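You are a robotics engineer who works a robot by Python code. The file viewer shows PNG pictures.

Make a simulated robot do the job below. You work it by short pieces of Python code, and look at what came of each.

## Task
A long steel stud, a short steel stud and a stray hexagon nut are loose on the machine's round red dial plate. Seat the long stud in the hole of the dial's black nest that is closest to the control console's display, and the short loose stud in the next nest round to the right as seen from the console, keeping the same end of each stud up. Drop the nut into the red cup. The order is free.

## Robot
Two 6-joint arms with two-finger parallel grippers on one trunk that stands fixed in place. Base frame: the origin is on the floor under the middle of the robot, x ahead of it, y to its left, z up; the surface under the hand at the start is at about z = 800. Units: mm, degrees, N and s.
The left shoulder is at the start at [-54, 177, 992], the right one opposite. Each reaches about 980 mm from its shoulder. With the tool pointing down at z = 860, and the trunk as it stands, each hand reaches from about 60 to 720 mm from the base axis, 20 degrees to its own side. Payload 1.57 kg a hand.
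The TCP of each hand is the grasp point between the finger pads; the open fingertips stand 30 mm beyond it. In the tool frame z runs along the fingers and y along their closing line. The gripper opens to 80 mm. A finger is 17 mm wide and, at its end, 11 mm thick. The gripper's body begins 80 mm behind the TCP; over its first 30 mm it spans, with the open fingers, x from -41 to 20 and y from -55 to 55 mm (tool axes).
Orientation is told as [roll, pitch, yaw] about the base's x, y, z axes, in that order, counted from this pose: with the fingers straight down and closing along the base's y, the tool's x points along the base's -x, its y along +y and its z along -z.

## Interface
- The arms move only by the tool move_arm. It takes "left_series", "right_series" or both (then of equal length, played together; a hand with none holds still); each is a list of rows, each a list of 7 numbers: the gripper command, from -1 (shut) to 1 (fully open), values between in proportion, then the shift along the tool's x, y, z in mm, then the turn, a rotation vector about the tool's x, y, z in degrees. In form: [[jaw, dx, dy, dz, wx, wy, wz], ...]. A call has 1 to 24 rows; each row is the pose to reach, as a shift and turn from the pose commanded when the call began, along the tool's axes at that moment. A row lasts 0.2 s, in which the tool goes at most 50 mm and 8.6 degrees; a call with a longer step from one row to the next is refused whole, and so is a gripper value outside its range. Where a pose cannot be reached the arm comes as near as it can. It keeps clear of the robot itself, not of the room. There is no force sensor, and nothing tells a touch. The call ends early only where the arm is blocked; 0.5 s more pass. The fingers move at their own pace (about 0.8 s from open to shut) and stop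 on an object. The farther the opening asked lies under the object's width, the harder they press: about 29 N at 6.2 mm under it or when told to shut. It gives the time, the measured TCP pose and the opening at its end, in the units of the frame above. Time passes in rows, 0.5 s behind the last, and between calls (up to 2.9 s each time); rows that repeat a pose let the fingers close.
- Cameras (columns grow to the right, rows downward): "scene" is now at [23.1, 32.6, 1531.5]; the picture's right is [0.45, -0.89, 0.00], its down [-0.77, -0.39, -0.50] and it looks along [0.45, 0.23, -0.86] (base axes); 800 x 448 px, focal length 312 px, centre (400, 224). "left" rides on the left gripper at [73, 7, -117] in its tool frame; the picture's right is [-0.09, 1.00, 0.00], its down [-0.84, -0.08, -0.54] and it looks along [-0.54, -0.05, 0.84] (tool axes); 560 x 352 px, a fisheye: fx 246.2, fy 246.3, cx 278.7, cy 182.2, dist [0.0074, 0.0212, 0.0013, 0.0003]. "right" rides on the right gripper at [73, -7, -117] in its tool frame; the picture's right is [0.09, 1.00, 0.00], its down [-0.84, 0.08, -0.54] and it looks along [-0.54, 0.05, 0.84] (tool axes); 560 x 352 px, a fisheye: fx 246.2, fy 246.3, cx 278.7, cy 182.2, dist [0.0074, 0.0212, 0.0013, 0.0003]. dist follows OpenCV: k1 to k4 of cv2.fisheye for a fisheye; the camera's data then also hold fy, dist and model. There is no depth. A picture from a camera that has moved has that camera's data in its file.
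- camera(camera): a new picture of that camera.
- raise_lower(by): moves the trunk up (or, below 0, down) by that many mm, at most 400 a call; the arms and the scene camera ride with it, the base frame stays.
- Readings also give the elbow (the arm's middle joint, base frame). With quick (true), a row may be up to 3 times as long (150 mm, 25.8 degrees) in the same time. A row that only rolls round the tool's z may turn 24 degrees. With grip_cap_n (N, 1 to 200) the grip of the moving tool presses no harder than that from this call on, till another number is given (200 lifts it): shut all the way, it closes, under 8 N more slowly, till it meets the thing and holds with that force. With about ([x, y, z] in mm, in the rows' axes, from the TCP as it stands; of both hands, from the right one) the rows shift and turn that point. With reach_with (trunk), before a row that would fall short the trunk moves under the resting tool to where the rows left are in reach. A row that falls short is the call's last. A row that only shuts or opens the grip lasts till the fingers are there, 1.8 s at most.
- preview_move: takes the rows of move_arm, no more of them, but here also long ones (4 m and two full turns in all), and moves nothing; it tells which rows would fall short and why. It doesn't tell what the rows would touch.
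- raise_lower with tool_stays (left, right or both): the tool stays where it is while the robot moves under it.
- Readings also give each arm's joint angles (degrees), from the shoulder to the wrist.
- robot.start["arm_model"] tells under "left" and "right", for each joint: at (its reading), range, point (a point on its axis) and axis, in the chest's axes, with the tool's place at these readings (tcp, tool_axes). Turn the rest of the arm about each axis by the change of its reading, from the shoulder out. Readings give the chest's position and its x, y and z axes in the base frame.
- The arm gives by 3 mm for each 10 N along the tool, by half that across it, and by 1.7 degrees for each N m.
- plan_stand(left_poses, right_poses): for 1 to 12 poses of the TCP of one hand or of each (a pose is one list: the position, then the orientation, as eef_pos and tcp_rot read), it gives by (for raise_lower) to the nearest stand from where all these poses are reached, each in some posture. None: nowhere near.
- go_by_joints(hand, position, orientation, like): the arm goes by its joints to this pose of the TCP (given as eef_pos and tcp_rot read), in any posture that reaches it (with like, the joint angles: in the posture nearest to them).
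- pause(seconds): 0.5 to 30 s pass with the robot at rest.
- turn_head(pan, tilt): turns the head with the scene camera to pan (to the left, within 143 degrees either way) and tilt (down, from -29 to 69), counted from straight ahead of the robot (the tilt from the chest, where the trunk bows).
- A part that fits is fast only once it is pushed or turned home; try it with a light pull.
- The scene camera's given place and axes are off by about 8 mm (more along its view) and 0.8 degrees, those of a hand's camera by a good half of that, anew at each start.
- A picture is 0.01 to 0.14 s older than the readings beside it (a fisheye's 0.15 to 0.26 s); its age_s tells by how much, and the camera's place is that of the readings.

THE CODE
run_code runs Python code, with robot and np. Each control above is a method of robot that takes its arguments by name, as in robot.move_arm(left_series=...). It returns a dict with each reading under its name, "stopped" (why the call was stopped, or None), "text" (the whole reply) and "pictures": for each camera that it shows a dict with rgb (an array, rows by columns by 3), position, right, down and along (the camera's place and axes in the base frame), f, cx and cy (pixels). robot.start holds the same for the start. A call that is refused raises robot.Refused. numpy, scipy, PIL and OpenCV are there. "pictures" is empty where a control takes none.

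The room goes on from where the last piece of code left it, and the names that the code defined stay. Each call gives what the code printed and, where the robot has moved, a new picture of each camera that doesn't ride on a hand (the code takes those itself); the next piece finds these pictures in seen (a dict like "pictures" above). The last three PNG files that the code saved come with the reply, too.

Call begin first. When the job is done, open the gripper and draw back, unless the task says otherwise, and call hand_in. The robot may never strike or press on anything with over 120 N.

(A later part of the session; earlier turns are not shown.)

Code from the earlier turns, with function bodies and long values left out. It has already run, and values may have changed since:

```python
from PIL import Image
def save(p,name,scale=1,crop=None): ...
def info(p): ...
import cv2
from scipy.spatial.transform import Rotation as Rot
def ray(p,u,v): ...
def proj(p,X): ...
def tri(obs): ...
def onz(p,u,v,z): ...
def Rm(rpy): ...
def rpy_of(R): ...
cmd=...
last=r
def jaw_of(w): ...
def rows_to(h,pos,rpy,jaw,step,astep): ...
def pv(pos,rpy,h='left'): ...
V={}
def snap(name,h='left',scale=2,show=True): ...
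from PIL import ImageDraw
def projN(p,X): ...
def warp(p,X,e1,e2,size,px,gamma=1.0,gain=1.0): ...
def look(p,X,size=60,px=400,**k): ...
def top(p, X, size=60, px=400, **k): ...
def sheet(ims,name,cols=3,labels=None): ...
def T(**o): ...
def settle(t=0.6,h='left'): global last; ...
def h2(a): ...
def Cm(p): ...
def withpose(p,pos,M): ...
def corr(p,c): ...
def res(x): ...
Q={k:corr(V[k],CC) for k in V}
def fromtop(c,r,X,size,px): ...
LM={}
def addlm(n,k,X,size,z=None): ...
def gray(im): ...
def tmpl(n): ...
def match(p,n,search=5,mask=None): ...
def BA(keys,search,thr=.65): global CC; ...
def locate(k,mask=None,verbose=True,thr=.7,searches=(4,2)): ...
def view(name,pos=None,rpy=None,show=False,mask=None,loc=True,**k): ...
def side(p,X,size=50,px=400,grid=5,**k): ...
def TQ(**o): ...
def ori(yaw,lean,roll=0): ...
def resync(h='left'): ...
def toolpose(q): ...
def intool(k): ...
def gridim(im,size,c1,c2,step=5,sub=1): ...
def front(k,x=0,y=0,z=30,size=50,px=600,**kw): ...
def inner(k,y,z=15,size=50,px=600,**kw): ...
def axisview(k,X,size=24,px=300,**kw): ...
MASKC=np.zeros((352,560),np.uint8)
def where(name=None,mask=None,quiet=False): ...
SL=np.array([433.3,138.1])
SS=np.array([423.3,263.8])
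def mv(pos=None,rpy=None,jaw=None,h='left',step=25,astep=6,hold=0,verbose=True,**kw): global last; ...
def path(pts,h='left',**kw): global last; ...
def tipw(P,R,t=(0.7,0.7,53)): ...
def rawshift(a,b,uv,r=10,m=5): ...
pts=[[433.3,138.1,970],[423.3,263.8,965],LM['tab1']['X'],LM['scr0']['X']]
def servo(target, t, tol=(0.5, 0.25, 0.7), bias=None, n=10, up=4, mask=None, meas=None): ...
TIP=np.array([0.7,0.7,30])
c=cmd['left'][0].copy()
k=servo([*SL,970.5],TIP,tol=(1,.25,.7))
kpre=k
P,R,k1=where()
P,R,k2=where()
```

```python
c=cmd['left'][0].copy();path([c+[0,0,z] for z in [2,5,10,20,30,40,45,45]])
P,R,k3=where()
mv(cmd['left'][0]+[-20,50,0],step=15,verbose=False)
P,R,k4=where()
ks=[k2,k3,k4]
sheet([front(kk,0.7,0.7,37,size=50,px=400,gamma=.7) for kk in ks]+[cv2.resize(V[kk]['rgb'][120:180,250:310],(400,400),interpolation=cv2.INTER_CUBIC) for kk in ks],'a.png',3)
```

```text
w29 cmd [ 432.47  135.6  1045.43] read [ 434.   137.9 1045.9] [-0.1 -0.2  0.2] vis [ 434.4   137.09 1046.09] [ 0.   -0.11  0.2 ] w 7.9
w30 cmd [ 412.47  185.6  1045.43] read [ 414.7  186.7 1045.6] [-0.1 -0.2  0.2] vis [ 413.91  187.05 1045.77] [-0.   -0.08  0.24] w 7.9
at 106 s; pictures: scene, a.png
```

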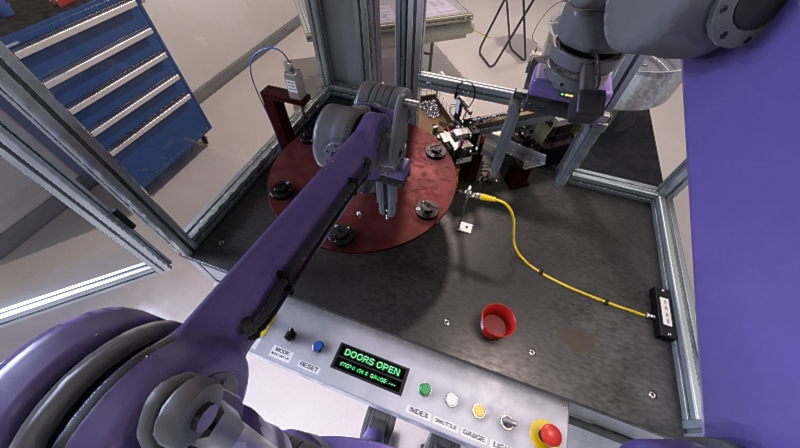

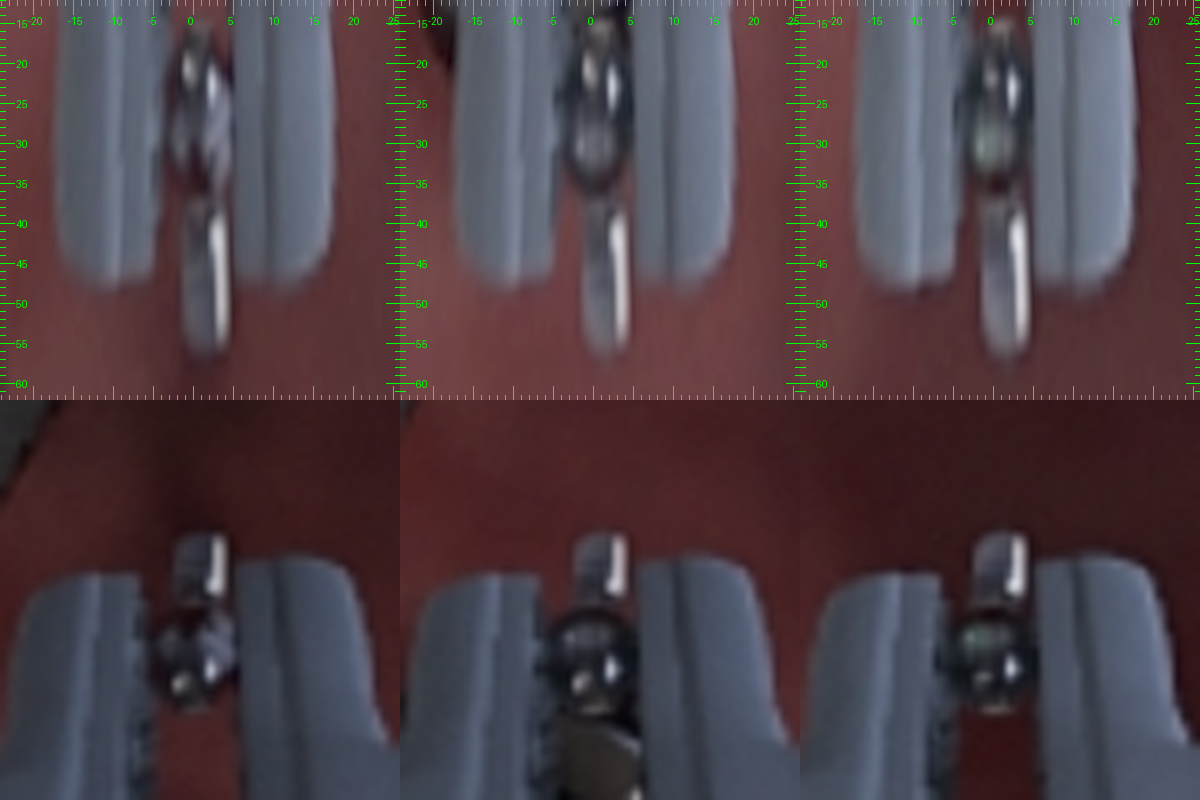

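```python
P,R=toolpose(Q[k2]);TL=R.T@(np.array([*SL,948])-P);print('tip in tool',TL)
mv([372,279,1045],[-1.8,0.1,0],step=15,verbose=False)
P,R,ka=where()
mv([368,279,1035],step=15,verbose=False)
P,R,kb=where()
def topg(k,X,size=24,px=300,**kw):
    im=gridim(top(Q[k],X,size,px,**kw),size,0,0);I=Image.fromarray(im);d=ImageDraw.Draw(I);d.text((60,px-30),k,fill=(255,255,0))
    c=(px-1)/2;rr=3.5*px/size
    for a in np.arange(0,6.28,.3): d.point((c+rr*np.cos(a),c+rr*np.sin(a)),fill=(0,255,0))
    d.point((c,c),fill=(255,0,0))
    return np.array(I)
sheet([topg(kk,[361,279.8,968.7],gamma=.45,gain=1.6) for kk in [ka,kb,'v4','v5','c0','c9','v1','c6']],'a.png',4)
save(V[kb],'b.png',2)
```

```text
tip in tool [ 0.97  1.63 51.92]
w31 cmd [ 372.  279. 1045.] read [ 373.9  282.3 1045.3] [-1.4 -0.1  0.2] vis [ 374.02  283.04 1045.74] [-1.38  0.04  0.21] w 7.9
w32 cmd [ 368.  279. 1035.] read [ 370.   282.3 1035.3] [-1.4 -0.1  0.2] vis [ 369.57  282.45 1035.47] [-1.36 -0.03  0.21] w 7.9
at 110 s; pictures: scene, a.png, b.png
```

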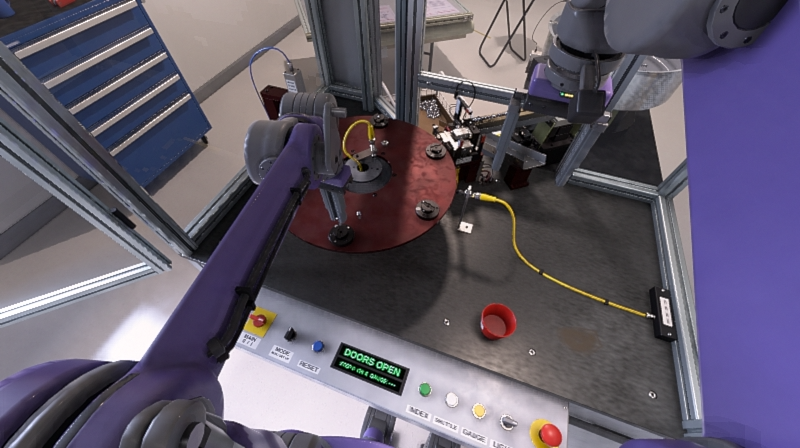

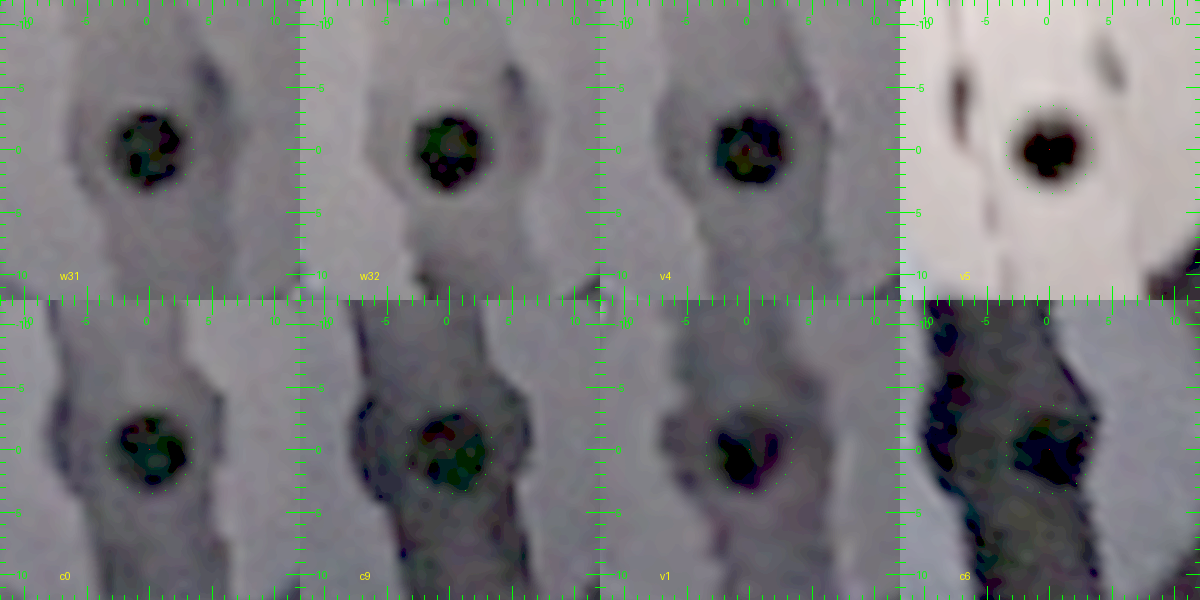

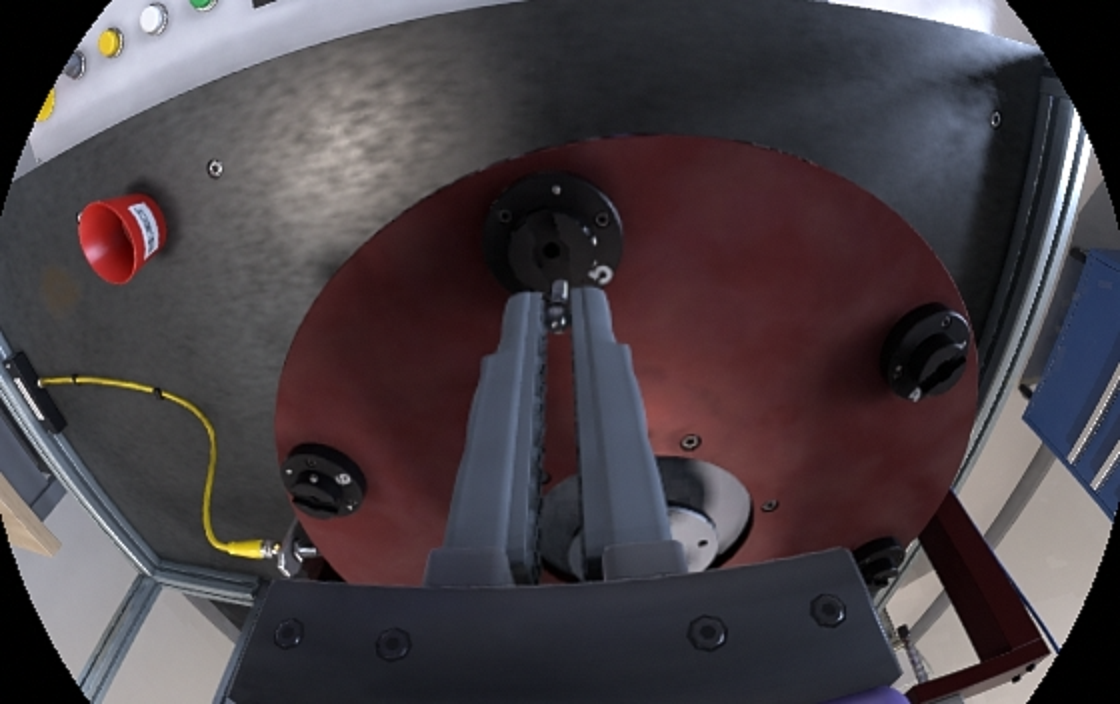

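```python
HA=np.array([361.0,279.8])
k=servo([*HA,978],TL,tol=(.8,.6,1),n=5)
c=cmd['left'][0].copy();path([c-[0,0,z] for z in [2,4,6,7.5,7.5]])
k=servo([*HA,970.3],TL,tol=(.3,.2,.7),up=3,n=14)
def rep(ks,name='a.png'):
    sheet([front(kk,0.7,0.7,42,size=50,px=400,gamma=.55,gain=1.2) for kk in ks]+[cv2.resize((np.clip((V[kk]['rgb'][115:175,250:310]/255.)**.55*1.2,0,1)*255).astype(np.uint8),(400,400),interpolation=cv2.INTER_CUBIC) for kk in ks],name,len(ks))
rep([k4,k])
```

```text
w33 at [368.73 282.74 983.45] err [7.73 2.94 5.45] [-1.35 -0.03  0.22]
w34 at [359.9  278.88 978.61] err [-1.1  -0.92  0.61] [-1.38 -0.04  0.22]
w35 at [359.78 278.84 977.63] err [-1.22 -0.96 -0.37] [-1.39  0.03  0.22]
w36 at [359.85 279.86 976.83] err [-1.15  0.06 -1.17] [-1.37 -0.01  0.23]
w37 at [360.36 279.99 977.39] err [-0.64  0.19 -0.61] [-1.36 -0.07  0.25]
w38 at [361.77 279.37 971.25] err [ 0.77 -0.43  0.95] [-1.39 -0.02  0.22]
w39 at [360.64 279.99 970.03] err [-0.36  0.19 -0.27] [-1.4   0.03  0.22]
w40 at [361.09 280.29 969.82] err [ 0.09  0.49 -0.48] [-1.39  0.02  0.23]
w41 at [361.31 279.44 969.91] err [ 0.31 -0.36 -0.39] [-1.4   0.01  0.23]
w42 at [361.03 280.52 971.7 ] err [0.03 0.72 1.4 ] [-1.38  0.02  0.2 ]
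w43 at [359.99 280.06 970.27] err [-1.01  0.26 -0.03] [-1.37 -0.04  0.23]
w44 at [360.94 280.32 970.28] err [-0.06  0.52 -0.02] [-1.39 -0.03  0.25]
w45 at [360.96 280.03 969.68] err [-0.04  0.23 -0.62] [-1.37 -0.03  0.24]
w46 at [360.95 280.07 970.26] err [-0.05  0.27 -0.04] [-1.38 -0.06  0.24]
w47 at [361.38 278.86 970.59] err [ 0.38 -0.94  0.29] [-1.4  -0.05  0.23]
w48 at [361.   280.01 969.18] err [ 0.    0.21 -1.12] [-1.38 -0.05  0.25]
w49 at [360.95 280.11 971.07] err [-0.05  0.31  0.77] [-1.4   0.01  0.23]
w50 at [360.9  280.14 971.18] err [-0.1   0.34  0.88] [-1.4   0.02  0.22]
w51 at [361.34 279.08 971.22] err [ 0.34 -0.72  0.92] [-1.41  0.04  0.21]
w52 cmd [ 361.5   276.61 1020.71] read [ 361.8  278.6 1022.2] [-1.4 -0.1  0.2] vis [ 361.89  279.57 1021.17] [-1.39 -0.06  0.27] w 7.9
at 141 s; pictures: scene, a.png
```

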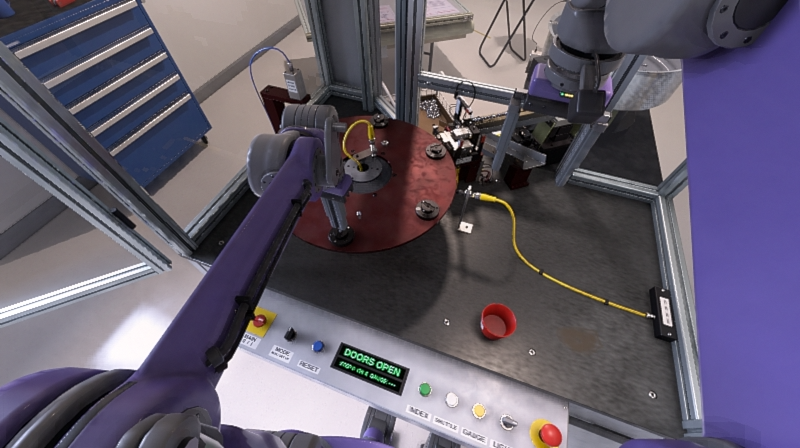

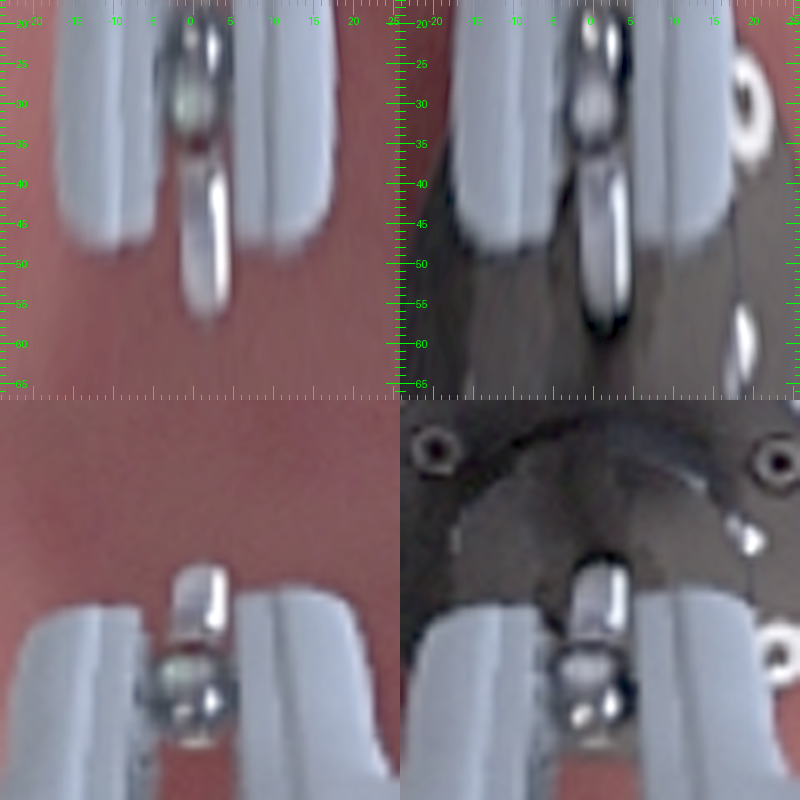

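```python
P,R=toolpose(Q[k]);print(P+R@TL)
c=cmd['left'][0].copy();path([c-[0,0,z] for z in [.75,1.5,2.25,3,3]])
P,R,k5=where();print(P+R@TL)
rep([k,k5])
```

```text
[360.98 279.93 969.23]
w53 cmd [ 361.5   276.61 1017.71] read [ 361.2  277.9 1019. ] [-1.4 -0.1  0.2] vis [ 362.12  278.54 1019.64] [-1.37 -0.05  0.25] w 7.9
[361.19 278.92 967.69]
at 142 s; pictures: scene, a.png
```

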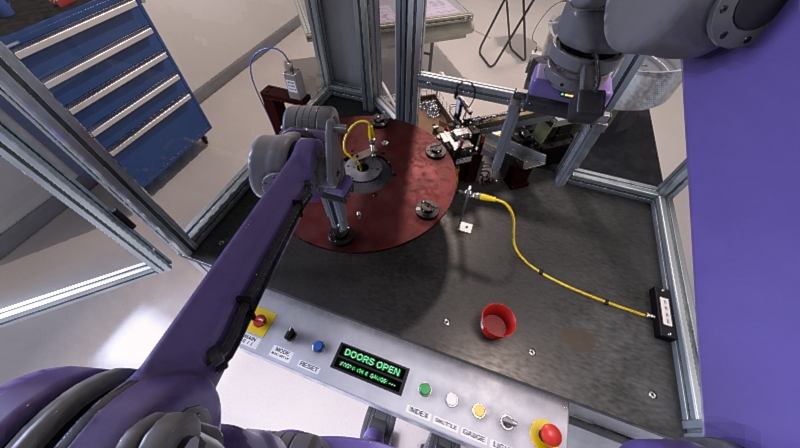

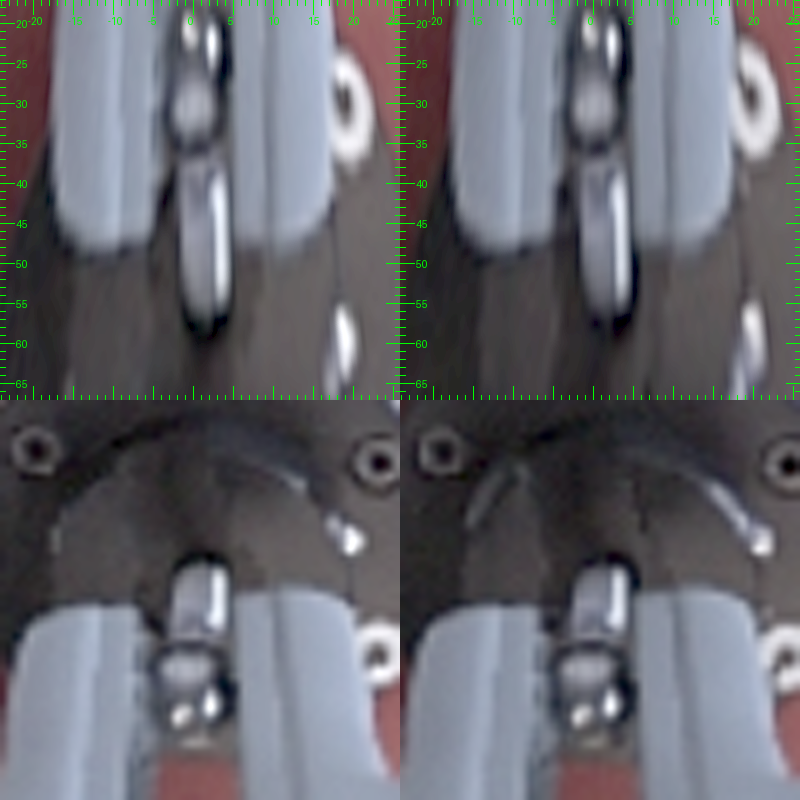

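```python
c=cmd['left'][0].copy();path([c+[-.1,.4,.3],c+[-.2,.9,.3],c+[-.2,.9,.3]])
P,R,k6=where();print(P+R@TL)
rep([k5,k6])
```

```text
w54 cmd [ 361.3   277.51 1018.01] read [ 362.7  279.3 1018.4] [-1.4 -0.1  0.2] vis [ 361.7   279.99 1018.49] [-1.39 -0.01  0.2 ] w 7.9
[360.74 280.36 966.55]
at 144 s; pictures: scene, a.png
```

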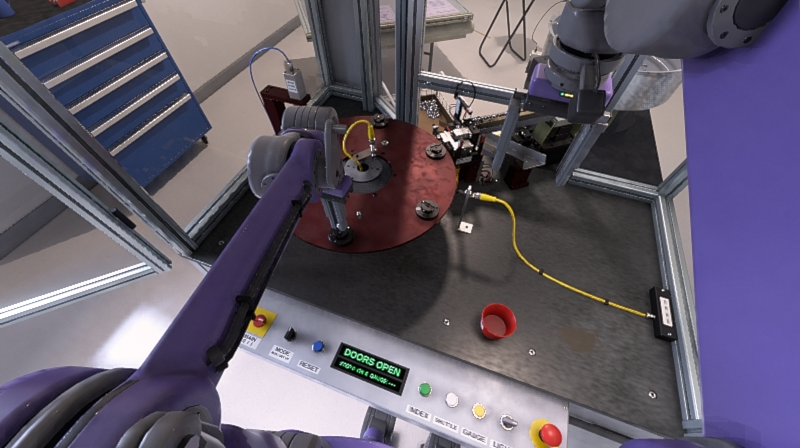

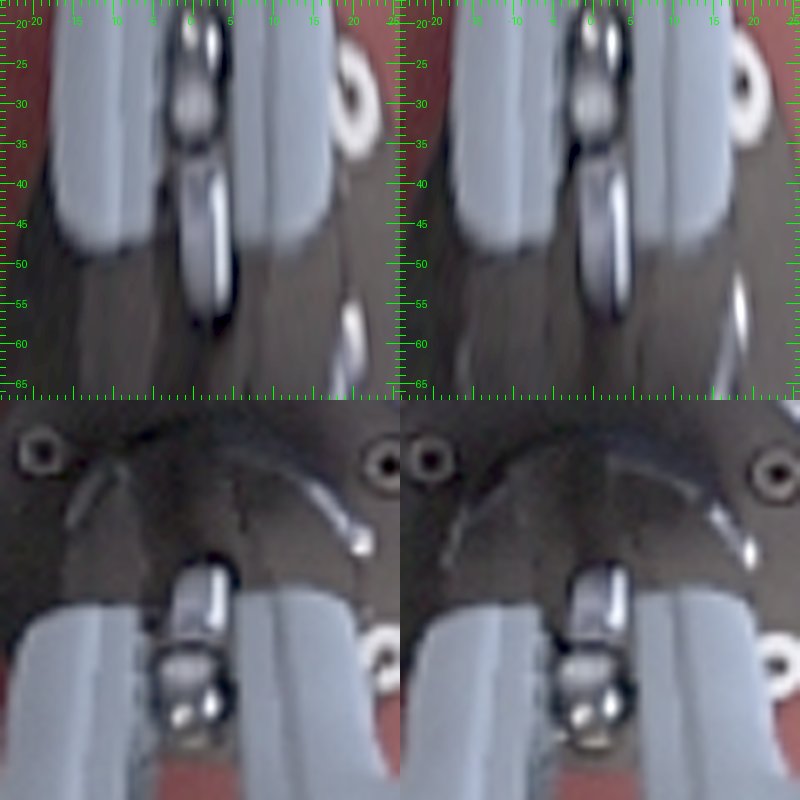

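```python
ks=[k6]
c=cmd['left'][0].copy()+[.1,-.35,0]
for dz in [3,7,10.5,13.3]:
    c0=cmd['left'][0].copy();t=c-[0,0,dz]
    path([c0+(t-c0)*f for f in [.25,.5,.75,1,1]])
    P,R,kk=where();print('tip',P+R@TL,'lag',P[2]-t[2]);ks.append(kk)
    if P[2]-t[2]>1.9: break
rep(ks[-3:])
```

```text
w55 cmd [ 361.4   277.16 1015.01] read [ 362.2  279.1 1015.7] [-1.3 -0.1  0.2] vis [ 362.12  279.17 1015.77] [-1.37  0.02  0.22] w 7.9
tip [361.14 279.55 963.83] lag 0.7621040634990095
w56 cmd [ 361.4   277.16 1011.01] read [ 361.6  279.4 1012. ] [-1.4 -0.1  0.2] vis [ 361.97  280.29 1011.54] [-1.43  0.04  0.22] w 7.9
tip [360.96 280.63 959.6 ] lag 0.5366391517879947
w57 cmd [ 361.4   277.16 1007.51] read [ 361.4  279.1 1008.4] [-1.5 -0.1  0.3] vis [ 361.33  279.11 1008.67] [-1.25 -0.1   0.25] w 7.9
tip [360.45 279.6  956.72] lag 1.162199461531145
w58 cmd [ 361.4   277.16 1004.71] read [ 362.1  278.6 1005.4] [-1.6 -0.1  0.4] vis [ 361.4   279.46 1005.13] [-1.71 -0.24  0.27] w 7.9
tip [360.65 279.53 953.18] lag 0.4249463613782609
at 150 s; pictures: scene, a.png
```

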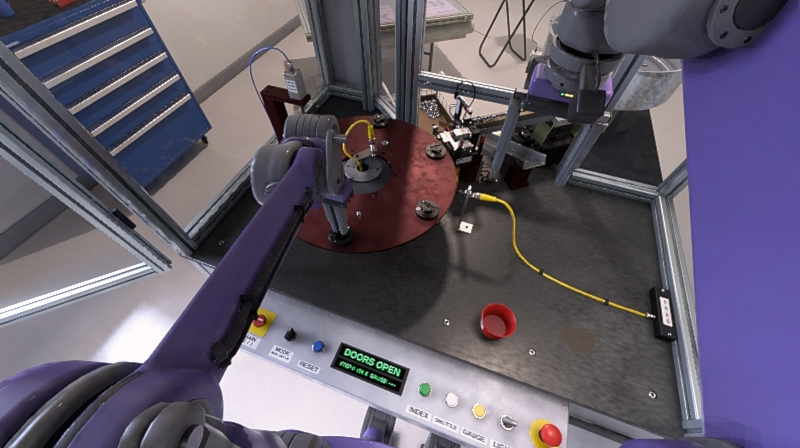

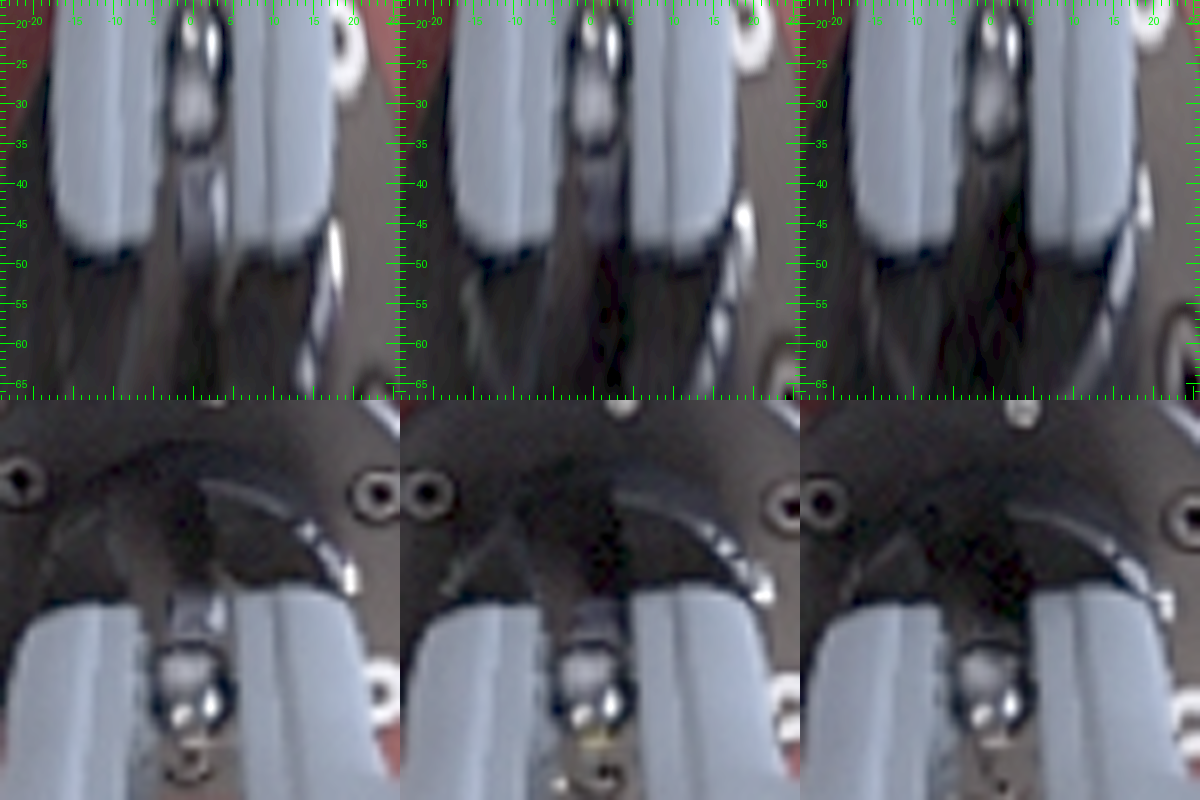

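```python
mv(jaw=jaw_of(22),hold=2)
P,R,k7=where()
c=cmd['left'][0].copy();path([c+[0,0,z] for z in [2,6,12,20,30,30]])
P,R,k8=where()
rep([ks[-1],k7,k8])
sheet([side(Q[kk],[*HA,972],50,400,gamma=.5) for kk in [k7,k8]],'b.png',2)
```

```text
left [362.1, 278.6, 1005.4] [-1.6, -0.1, 0.4] w 21.7 err [0.7  1.44 0.69] J [16.0, -3.2, 0.0, 99.7, 3.9, 82.4, -16.2]
w59 cmd [ 361.4   277.16 1004.71] read [ 362.1  278.6 1005.4] [-1.6 -0.1  0.4] vis [ 361.42  279.48 1005.11] [-1.71 -0.24  0.26] w 21.7
w60 cmd [ 361.4   277.16 1034.71] read [ 359.9  277.7 1035.7] [-1.6 -0.1  0.4] vis [ 359.86  278.   1035.52] [-1.67 -0.13  0.26] w 21.7
at 154 s; pictures: scene, a.png, b.png
```

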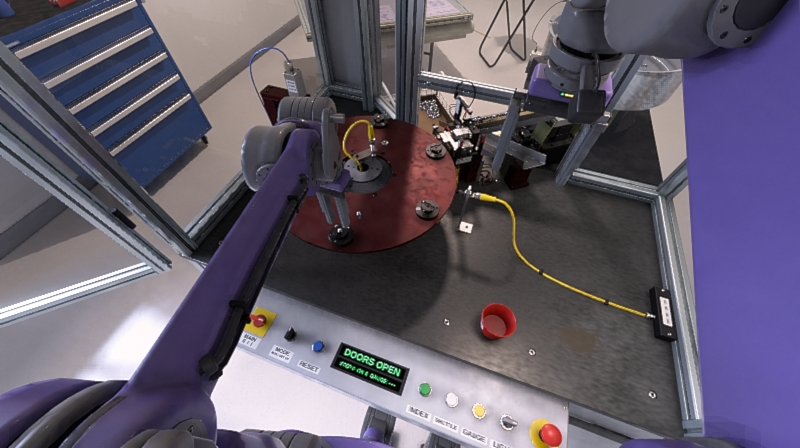

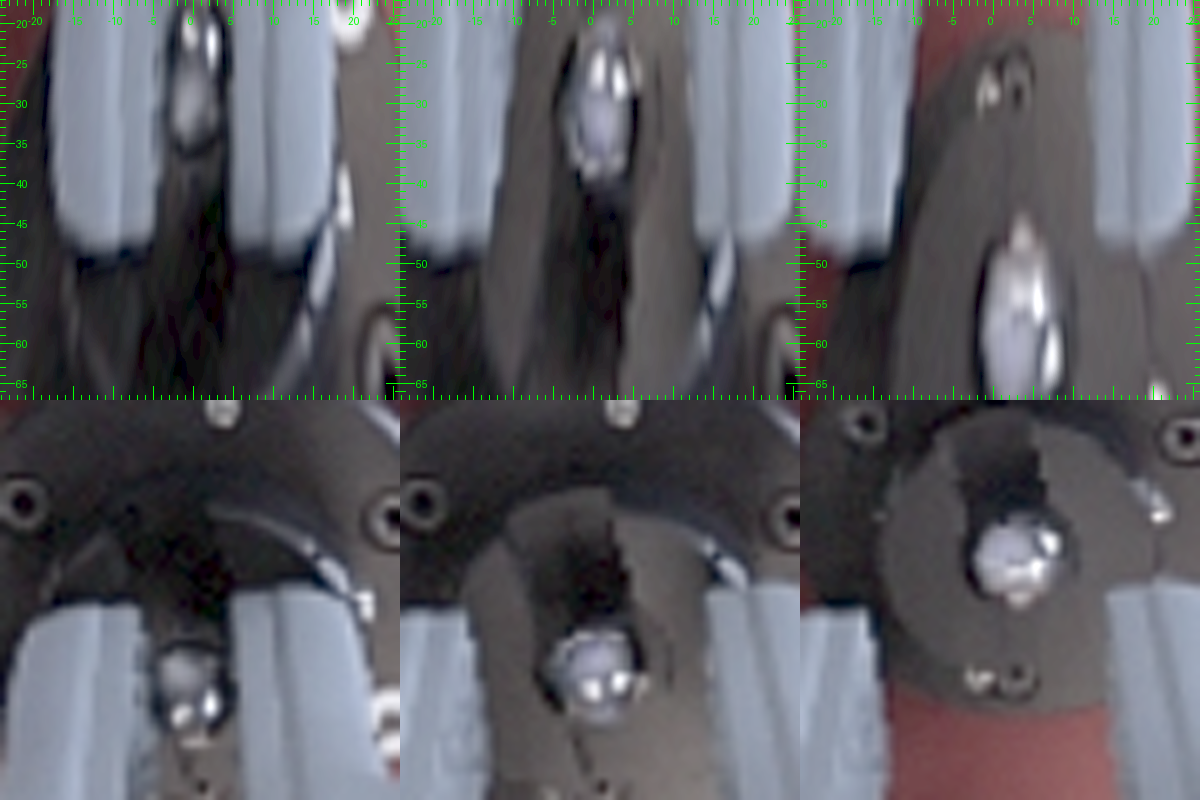

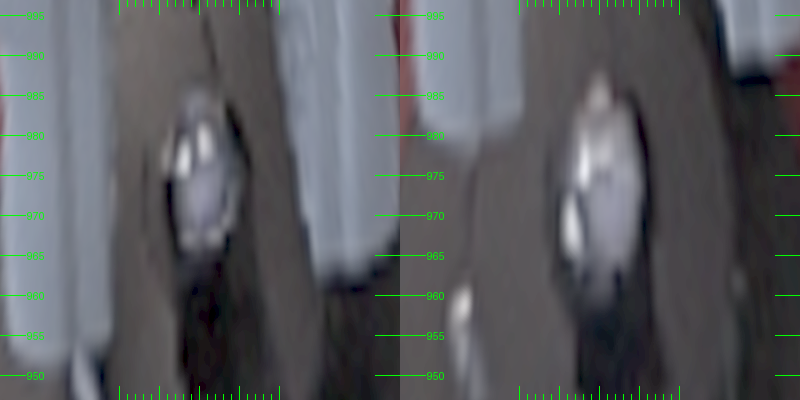

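```python
mv([380,270,1060],[0,0,0],jaw=1,verbose=False,grip_cap_n=200)
view('g0',[345,270,1035],[0,-45,0],show=True)
mv([400,230,1070],[0,0,0],verbose=False)
view('g1',[520,120,1040],[0,0,0])
view('g2',[497,115,1035],[0,0,0])
view('g3',[495,125,1040],[0,0,-60])
view('g4',[505,135,1040],[0,0,60])
sheet([topg(kk,[498.2,119.5,968.7],gamma=.45,gain=1.3) for kk in ['g1','g2','g3','g4','c5','c4','c1','v3']],'a.png',4)
sheet([side(Q['g0'],[*HA,970],50,500,gamma=.5),side(Q['g0'],[*SS,970],50,500,gamma=.5)],'b.png',2)
```

```text
g0 [ 347.   272.2 1034.7] [  0.5 -45.1   0.1] w 80.2 [23.8, -31.2, 0.0, 101.5, 27.9, 42.5, -36.1]
g0 n 1 corr [ 0.   -0.03  0.01  0.27  0.14  0.33] med 0.02
g1 [ 522.   123.7 1038.9] [0.3 0.  0.3] w 80.2 [-5.8, 20.4, 0.0, 85.6, -1.1, 81.9, 6.2]
g1 n 11 corr [-0.07 -0.03 -0.02  0.09 -0.66 -0.81] med 0.13
g2 [ 496.7  120.7 1033.2] [0.3 0.  0.3] w 80.2 [-6.6, 16.1, 0.0, 88.7, -1.2, 81.9, 7.0]
g2 n 11 corr [-0.08 -0.07 -0.01  1.06 -0.99 -0.69] med 0.13
g3 [ 495.4  126.5 1040.5] [  0.1   0.  -59.8] w 80.2 [-5.7, 15.5, 0.0, 87.9, -0.9, 81.8, -54.0]
g3 n 7 corr [ 0.01 -0.03 -0.17 -0.02 -1.52 -0.32] med 0.1
g4 [ 505.9  138.9 1041.4] [ 0.  -0.2 60.4] w 80.2 [-4.4, 17.0, 0.0, 86.9, -0.8, 81.6, 64.7]
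g4 n 9 corr [-0.03 -0.09 -0.01  1.42 -0.57 -0.38] med 0.14
at 172 s; pictures: scene, g0.png, a.png, b.png
```

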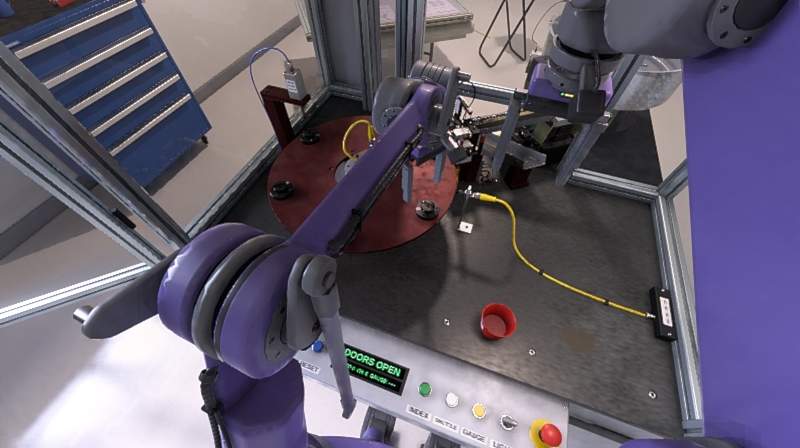

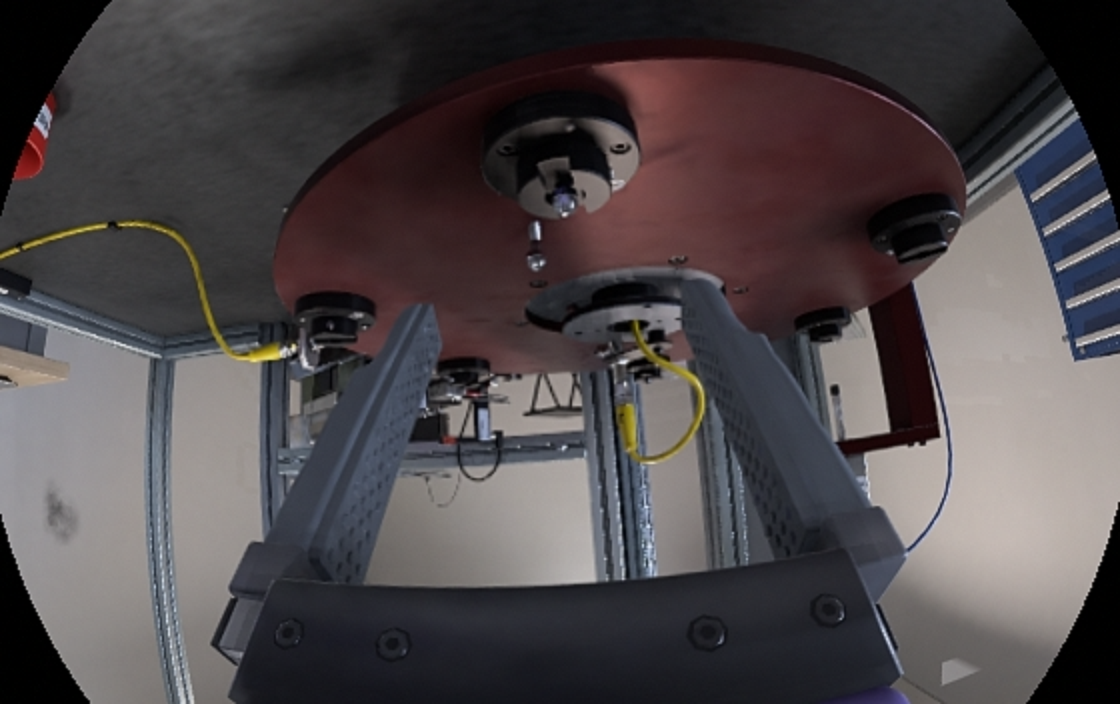

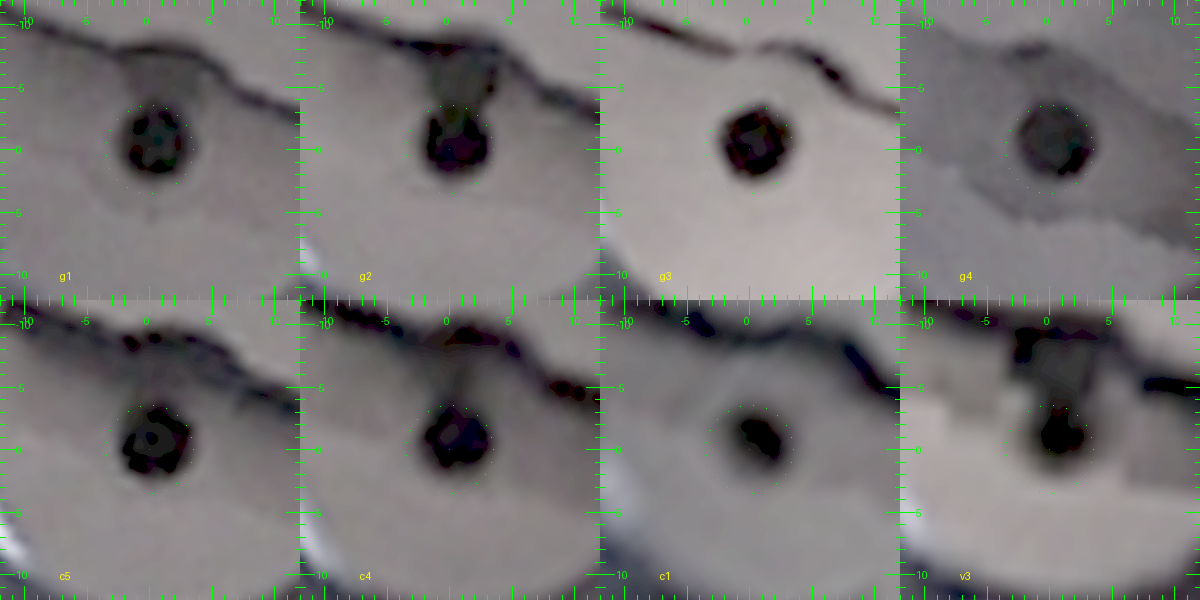

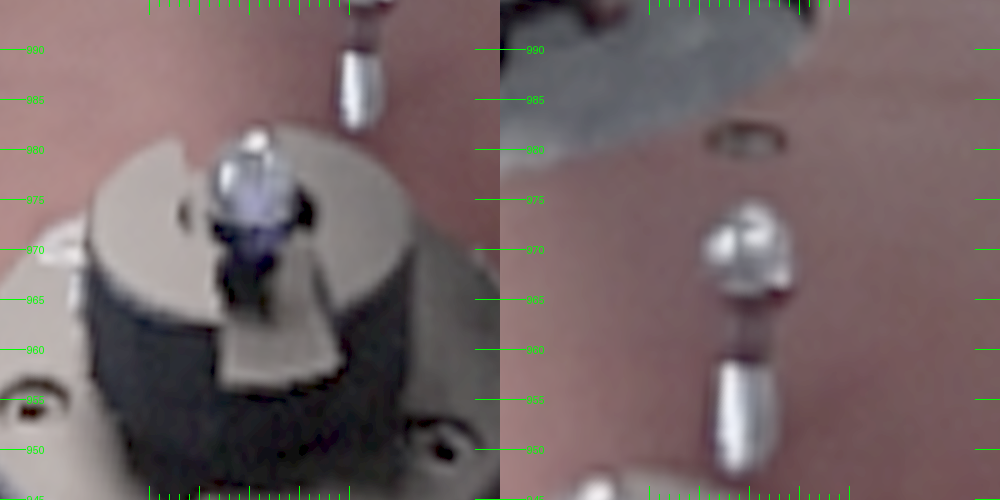

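```python
HB=np.array([498.8,118.95])
mv([450,220,1060],[0,0,0],jaw=jaw_of(24),verbose=False)
mv([423,260.5,1030],[-.3,0.1,0],verbose=False,step=15)
k=servo([*SS,980],TIP,tol=(1,.7,1.5),n=5)
c=cmd['left'][0].copy();path([c-[0,0,z] for z in [3,6,9,12,15,17,17]])
mv(jaw=jaw_of(17),verbose=False)
k=servo([*SS,962.8],TIP,tol=(1,.3,.7),n=12)
rep([k])
```

```text
w61 at [ 423.44  265.11 1001.05] err [ 0.14  1.31 21.05] [0.06 0.01 0.26]
w62 at [424.4  262.36 981.08] err [ 1.1  -1.44  1.08] [ 0.05 -0.    0.24]
w63 at [422.83 262.16 978.82] err [-0.47 -1.64 -1.18] [ 0.04 -0.04  0.24]
w64 at [423.59 263.59 979.76] err [ 0.29 -0.21 -0.24] [ 0.04 -0.03  0.25]
w65 at [423.09 263.34 961.8 ] err [-0.21 -0.46 -1.  ] [0.02 0.07 0.26]
w66 at [422.47 263.81 963.51] err [-0.83  0.01  0.71] [0.01 0.03 0.27]
w67 at [423.32 264.16 963.65] err [0.02 0.36 0.85] [ 0.01 -0.02  0.26]
w68 at [423.61 264.3  962.94] err [0.31 0.5  0.14] [0.01 0.04 0.25]
w69 at [423.84 263.53 961.97] err [ 0.54 -0.27 -0.83] [0.04 0.08 0.25]
w70 at [423.64 264.6  962.12] err [ 0.34  0.8  -0.68] [0.01 0.04 0.27]
w71 at [423.11 263.82 962.79] err [-0.19  0.02 -0.01] [0.02 0.03 0.25]
at 193 s; pictures: scene, a.png
```

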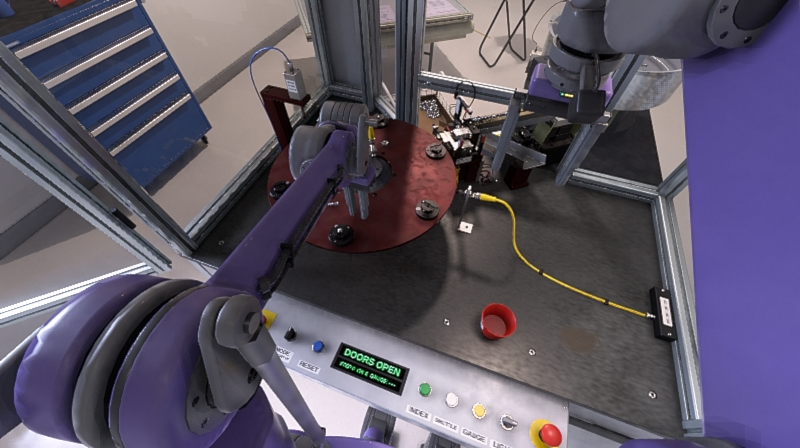

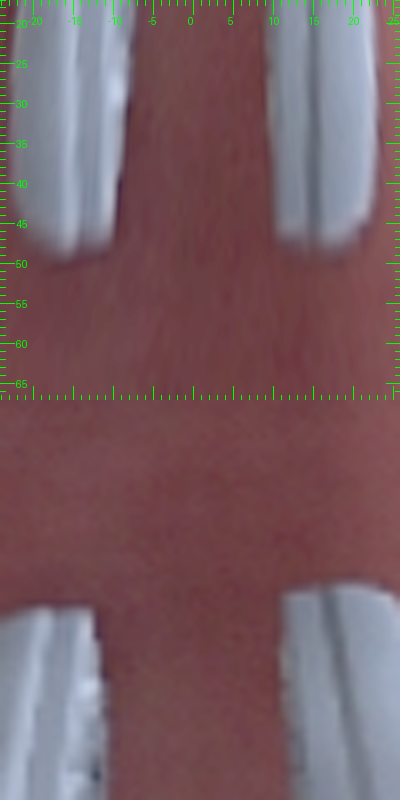

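```python
ks=['g4','w61','w62','w63','w64','w65','w66','w71']
sheet([V[kk]['rgb'] for kk in ks[:4]],'a.png',2,ks[:4]);sheet([V[kk]['rgb'] for kk in ks[4:]],'b.png',2,ks[4:])
save(seen['scene'],'c.png',5,(280,150,440,260))
```

```text
at 193 s; pictures: a.png, b.png, c.png
```

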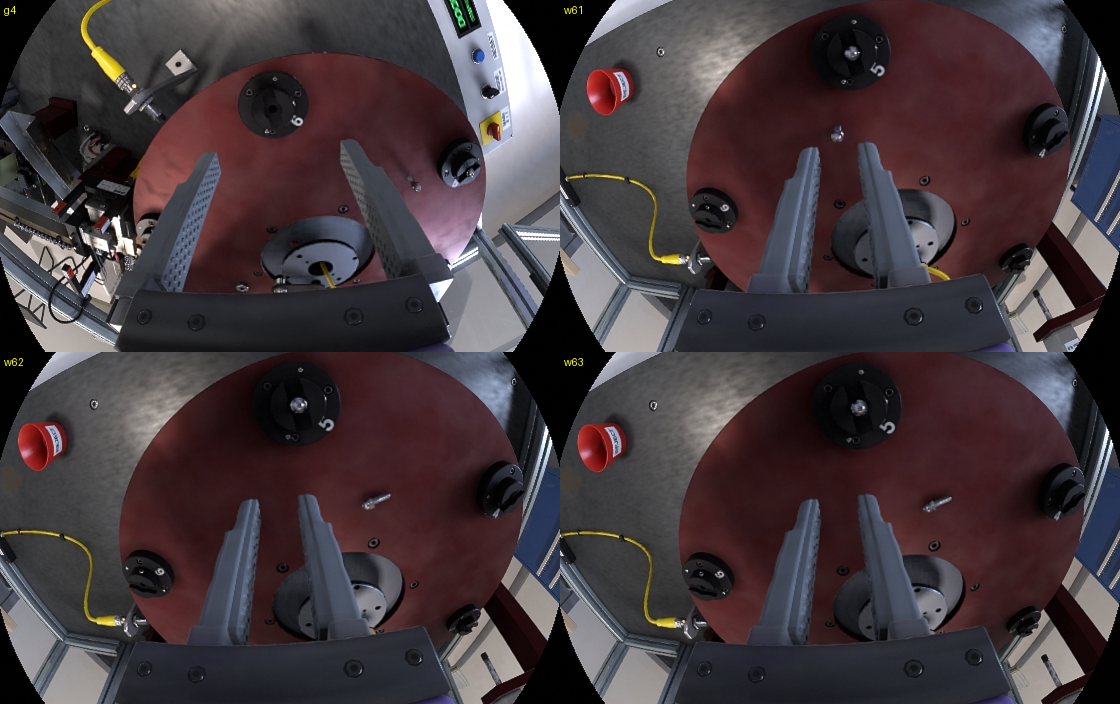

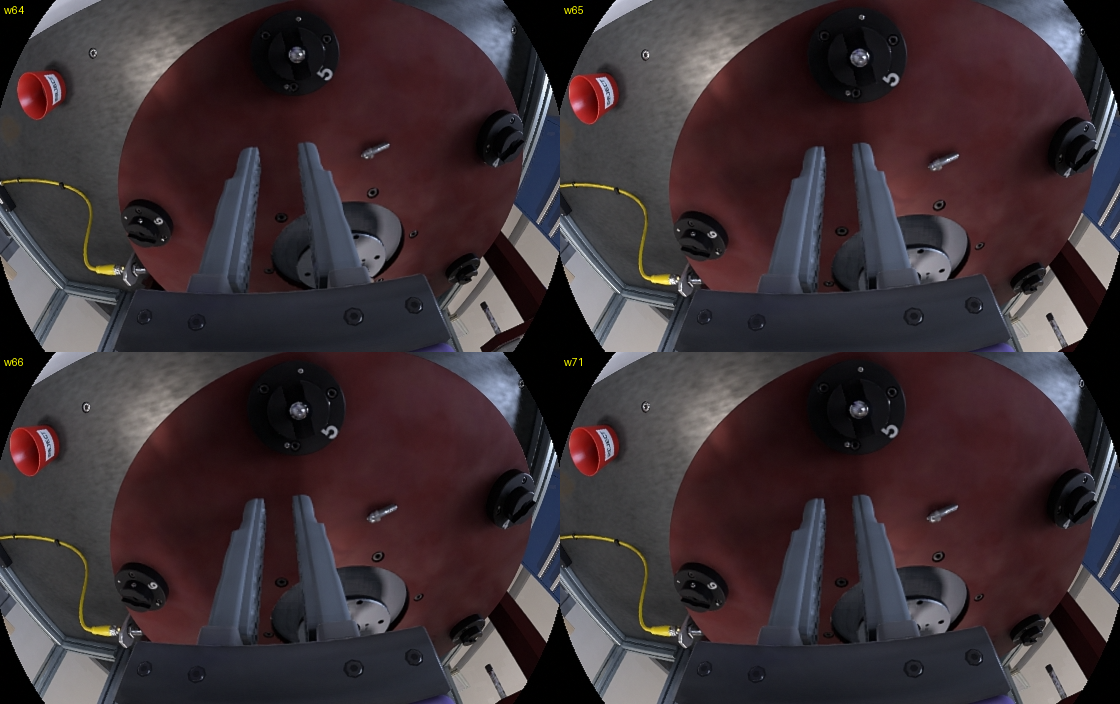

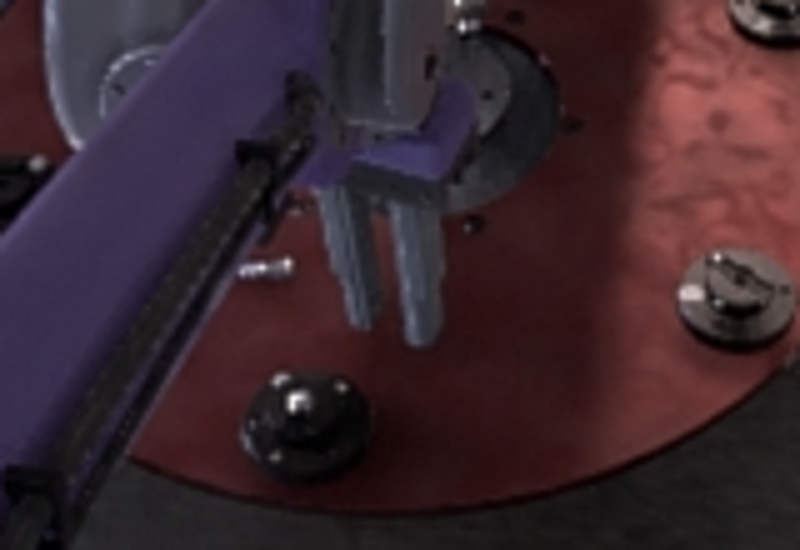

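```python
def sm(pos=None,rpy=None,jaw=None,h='left',step=12,astep=4,verbose=False,**kw):
    # smooth move, eased in and out
    global last
    pos,R1,d,w,n=rows_to(h,pos,rpy,jaw,step,astep)
    n=max(n+2,3)
    j=cmd[h][2] if jaw is None else jaw
    if n>23:
        P,R,_=cmd[h]
        r=sm((P+pos)/2,rpy_of(R@Rot.from_rotvec(w/2,degrees=True).as_matrix()),jaw,h,step,astep,False,**kw)
        if r['stopped'] or 'out of reach' in r['text']: return r
        return sm(pos,rpy_of(R1),jaw,h,step,astep,verbose,**kw)
    fs=[(1-np.cos(np.pi*(i+1)/n))/2 for i in range(n)]+[1]
    rows=[[float(j)]+[float(x) for x in d*f]+[float(x) for x in w*f] for f in fs]
    r=robot.move_arm(**{h+'_series':rows},**kw); last=r
    cmd[h]=[pos,R1,j]
    e=np.array(r[h+'_eef_pos'])-pos
    if r['stopped'] or np.linalg.norm(e)>7 or 'out of reach' in r['text']: print('!!',r['stopped'],e,r['text'])
    if verbose: print(h,r[h+'_eef_pos'],r[h+'_tcp_rot'],'w',r[h+'_gripper_width'],'err',e,'J',r[h+'_joint angles'])
    return r
sm(cmd['left'][0]+[0,0,45])
Y=onz(Q['w71'],382,162,952);print(Y)
sm([Y[0],Y[1],1035],[0,0,55],jaw=1);view('h0')
sm([Y[0],Y[1],1030],[0,0,110]);view('h1',show=True)
sheet([gridim(top(Q[kk],[*Y[:2],952],40,400,gamma=.7),40,0,0) for kk in ['w62','w64','w71','h0','h1']],'a.png',3)
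```

```text
[440.45 340.81 952.  ]
h0 [ 441.   341.6 1035.5] [-0.1 -0.1 55. ] w 80.0 [20.0, 10.8, 0.0, 91.2, 2.7, 82.1, 34.9]
h0 n 10 corr [ 0.05  0.02  0.04  1.2  -0.19  0.93] med 0.15
h1 [ 440.8  343.  1031.4] [  0.   -0.3 109.9] w 80.0 [20.0, 11.1, 0.0, 91.9, 2.5, 82.4, 89.8]
h1 n 8 corr [-0.03 -0.14 -0.02  0.08  0.42 -0.91] med 0.14
at 203 s; pictures: scene, h1.png, a.png
```

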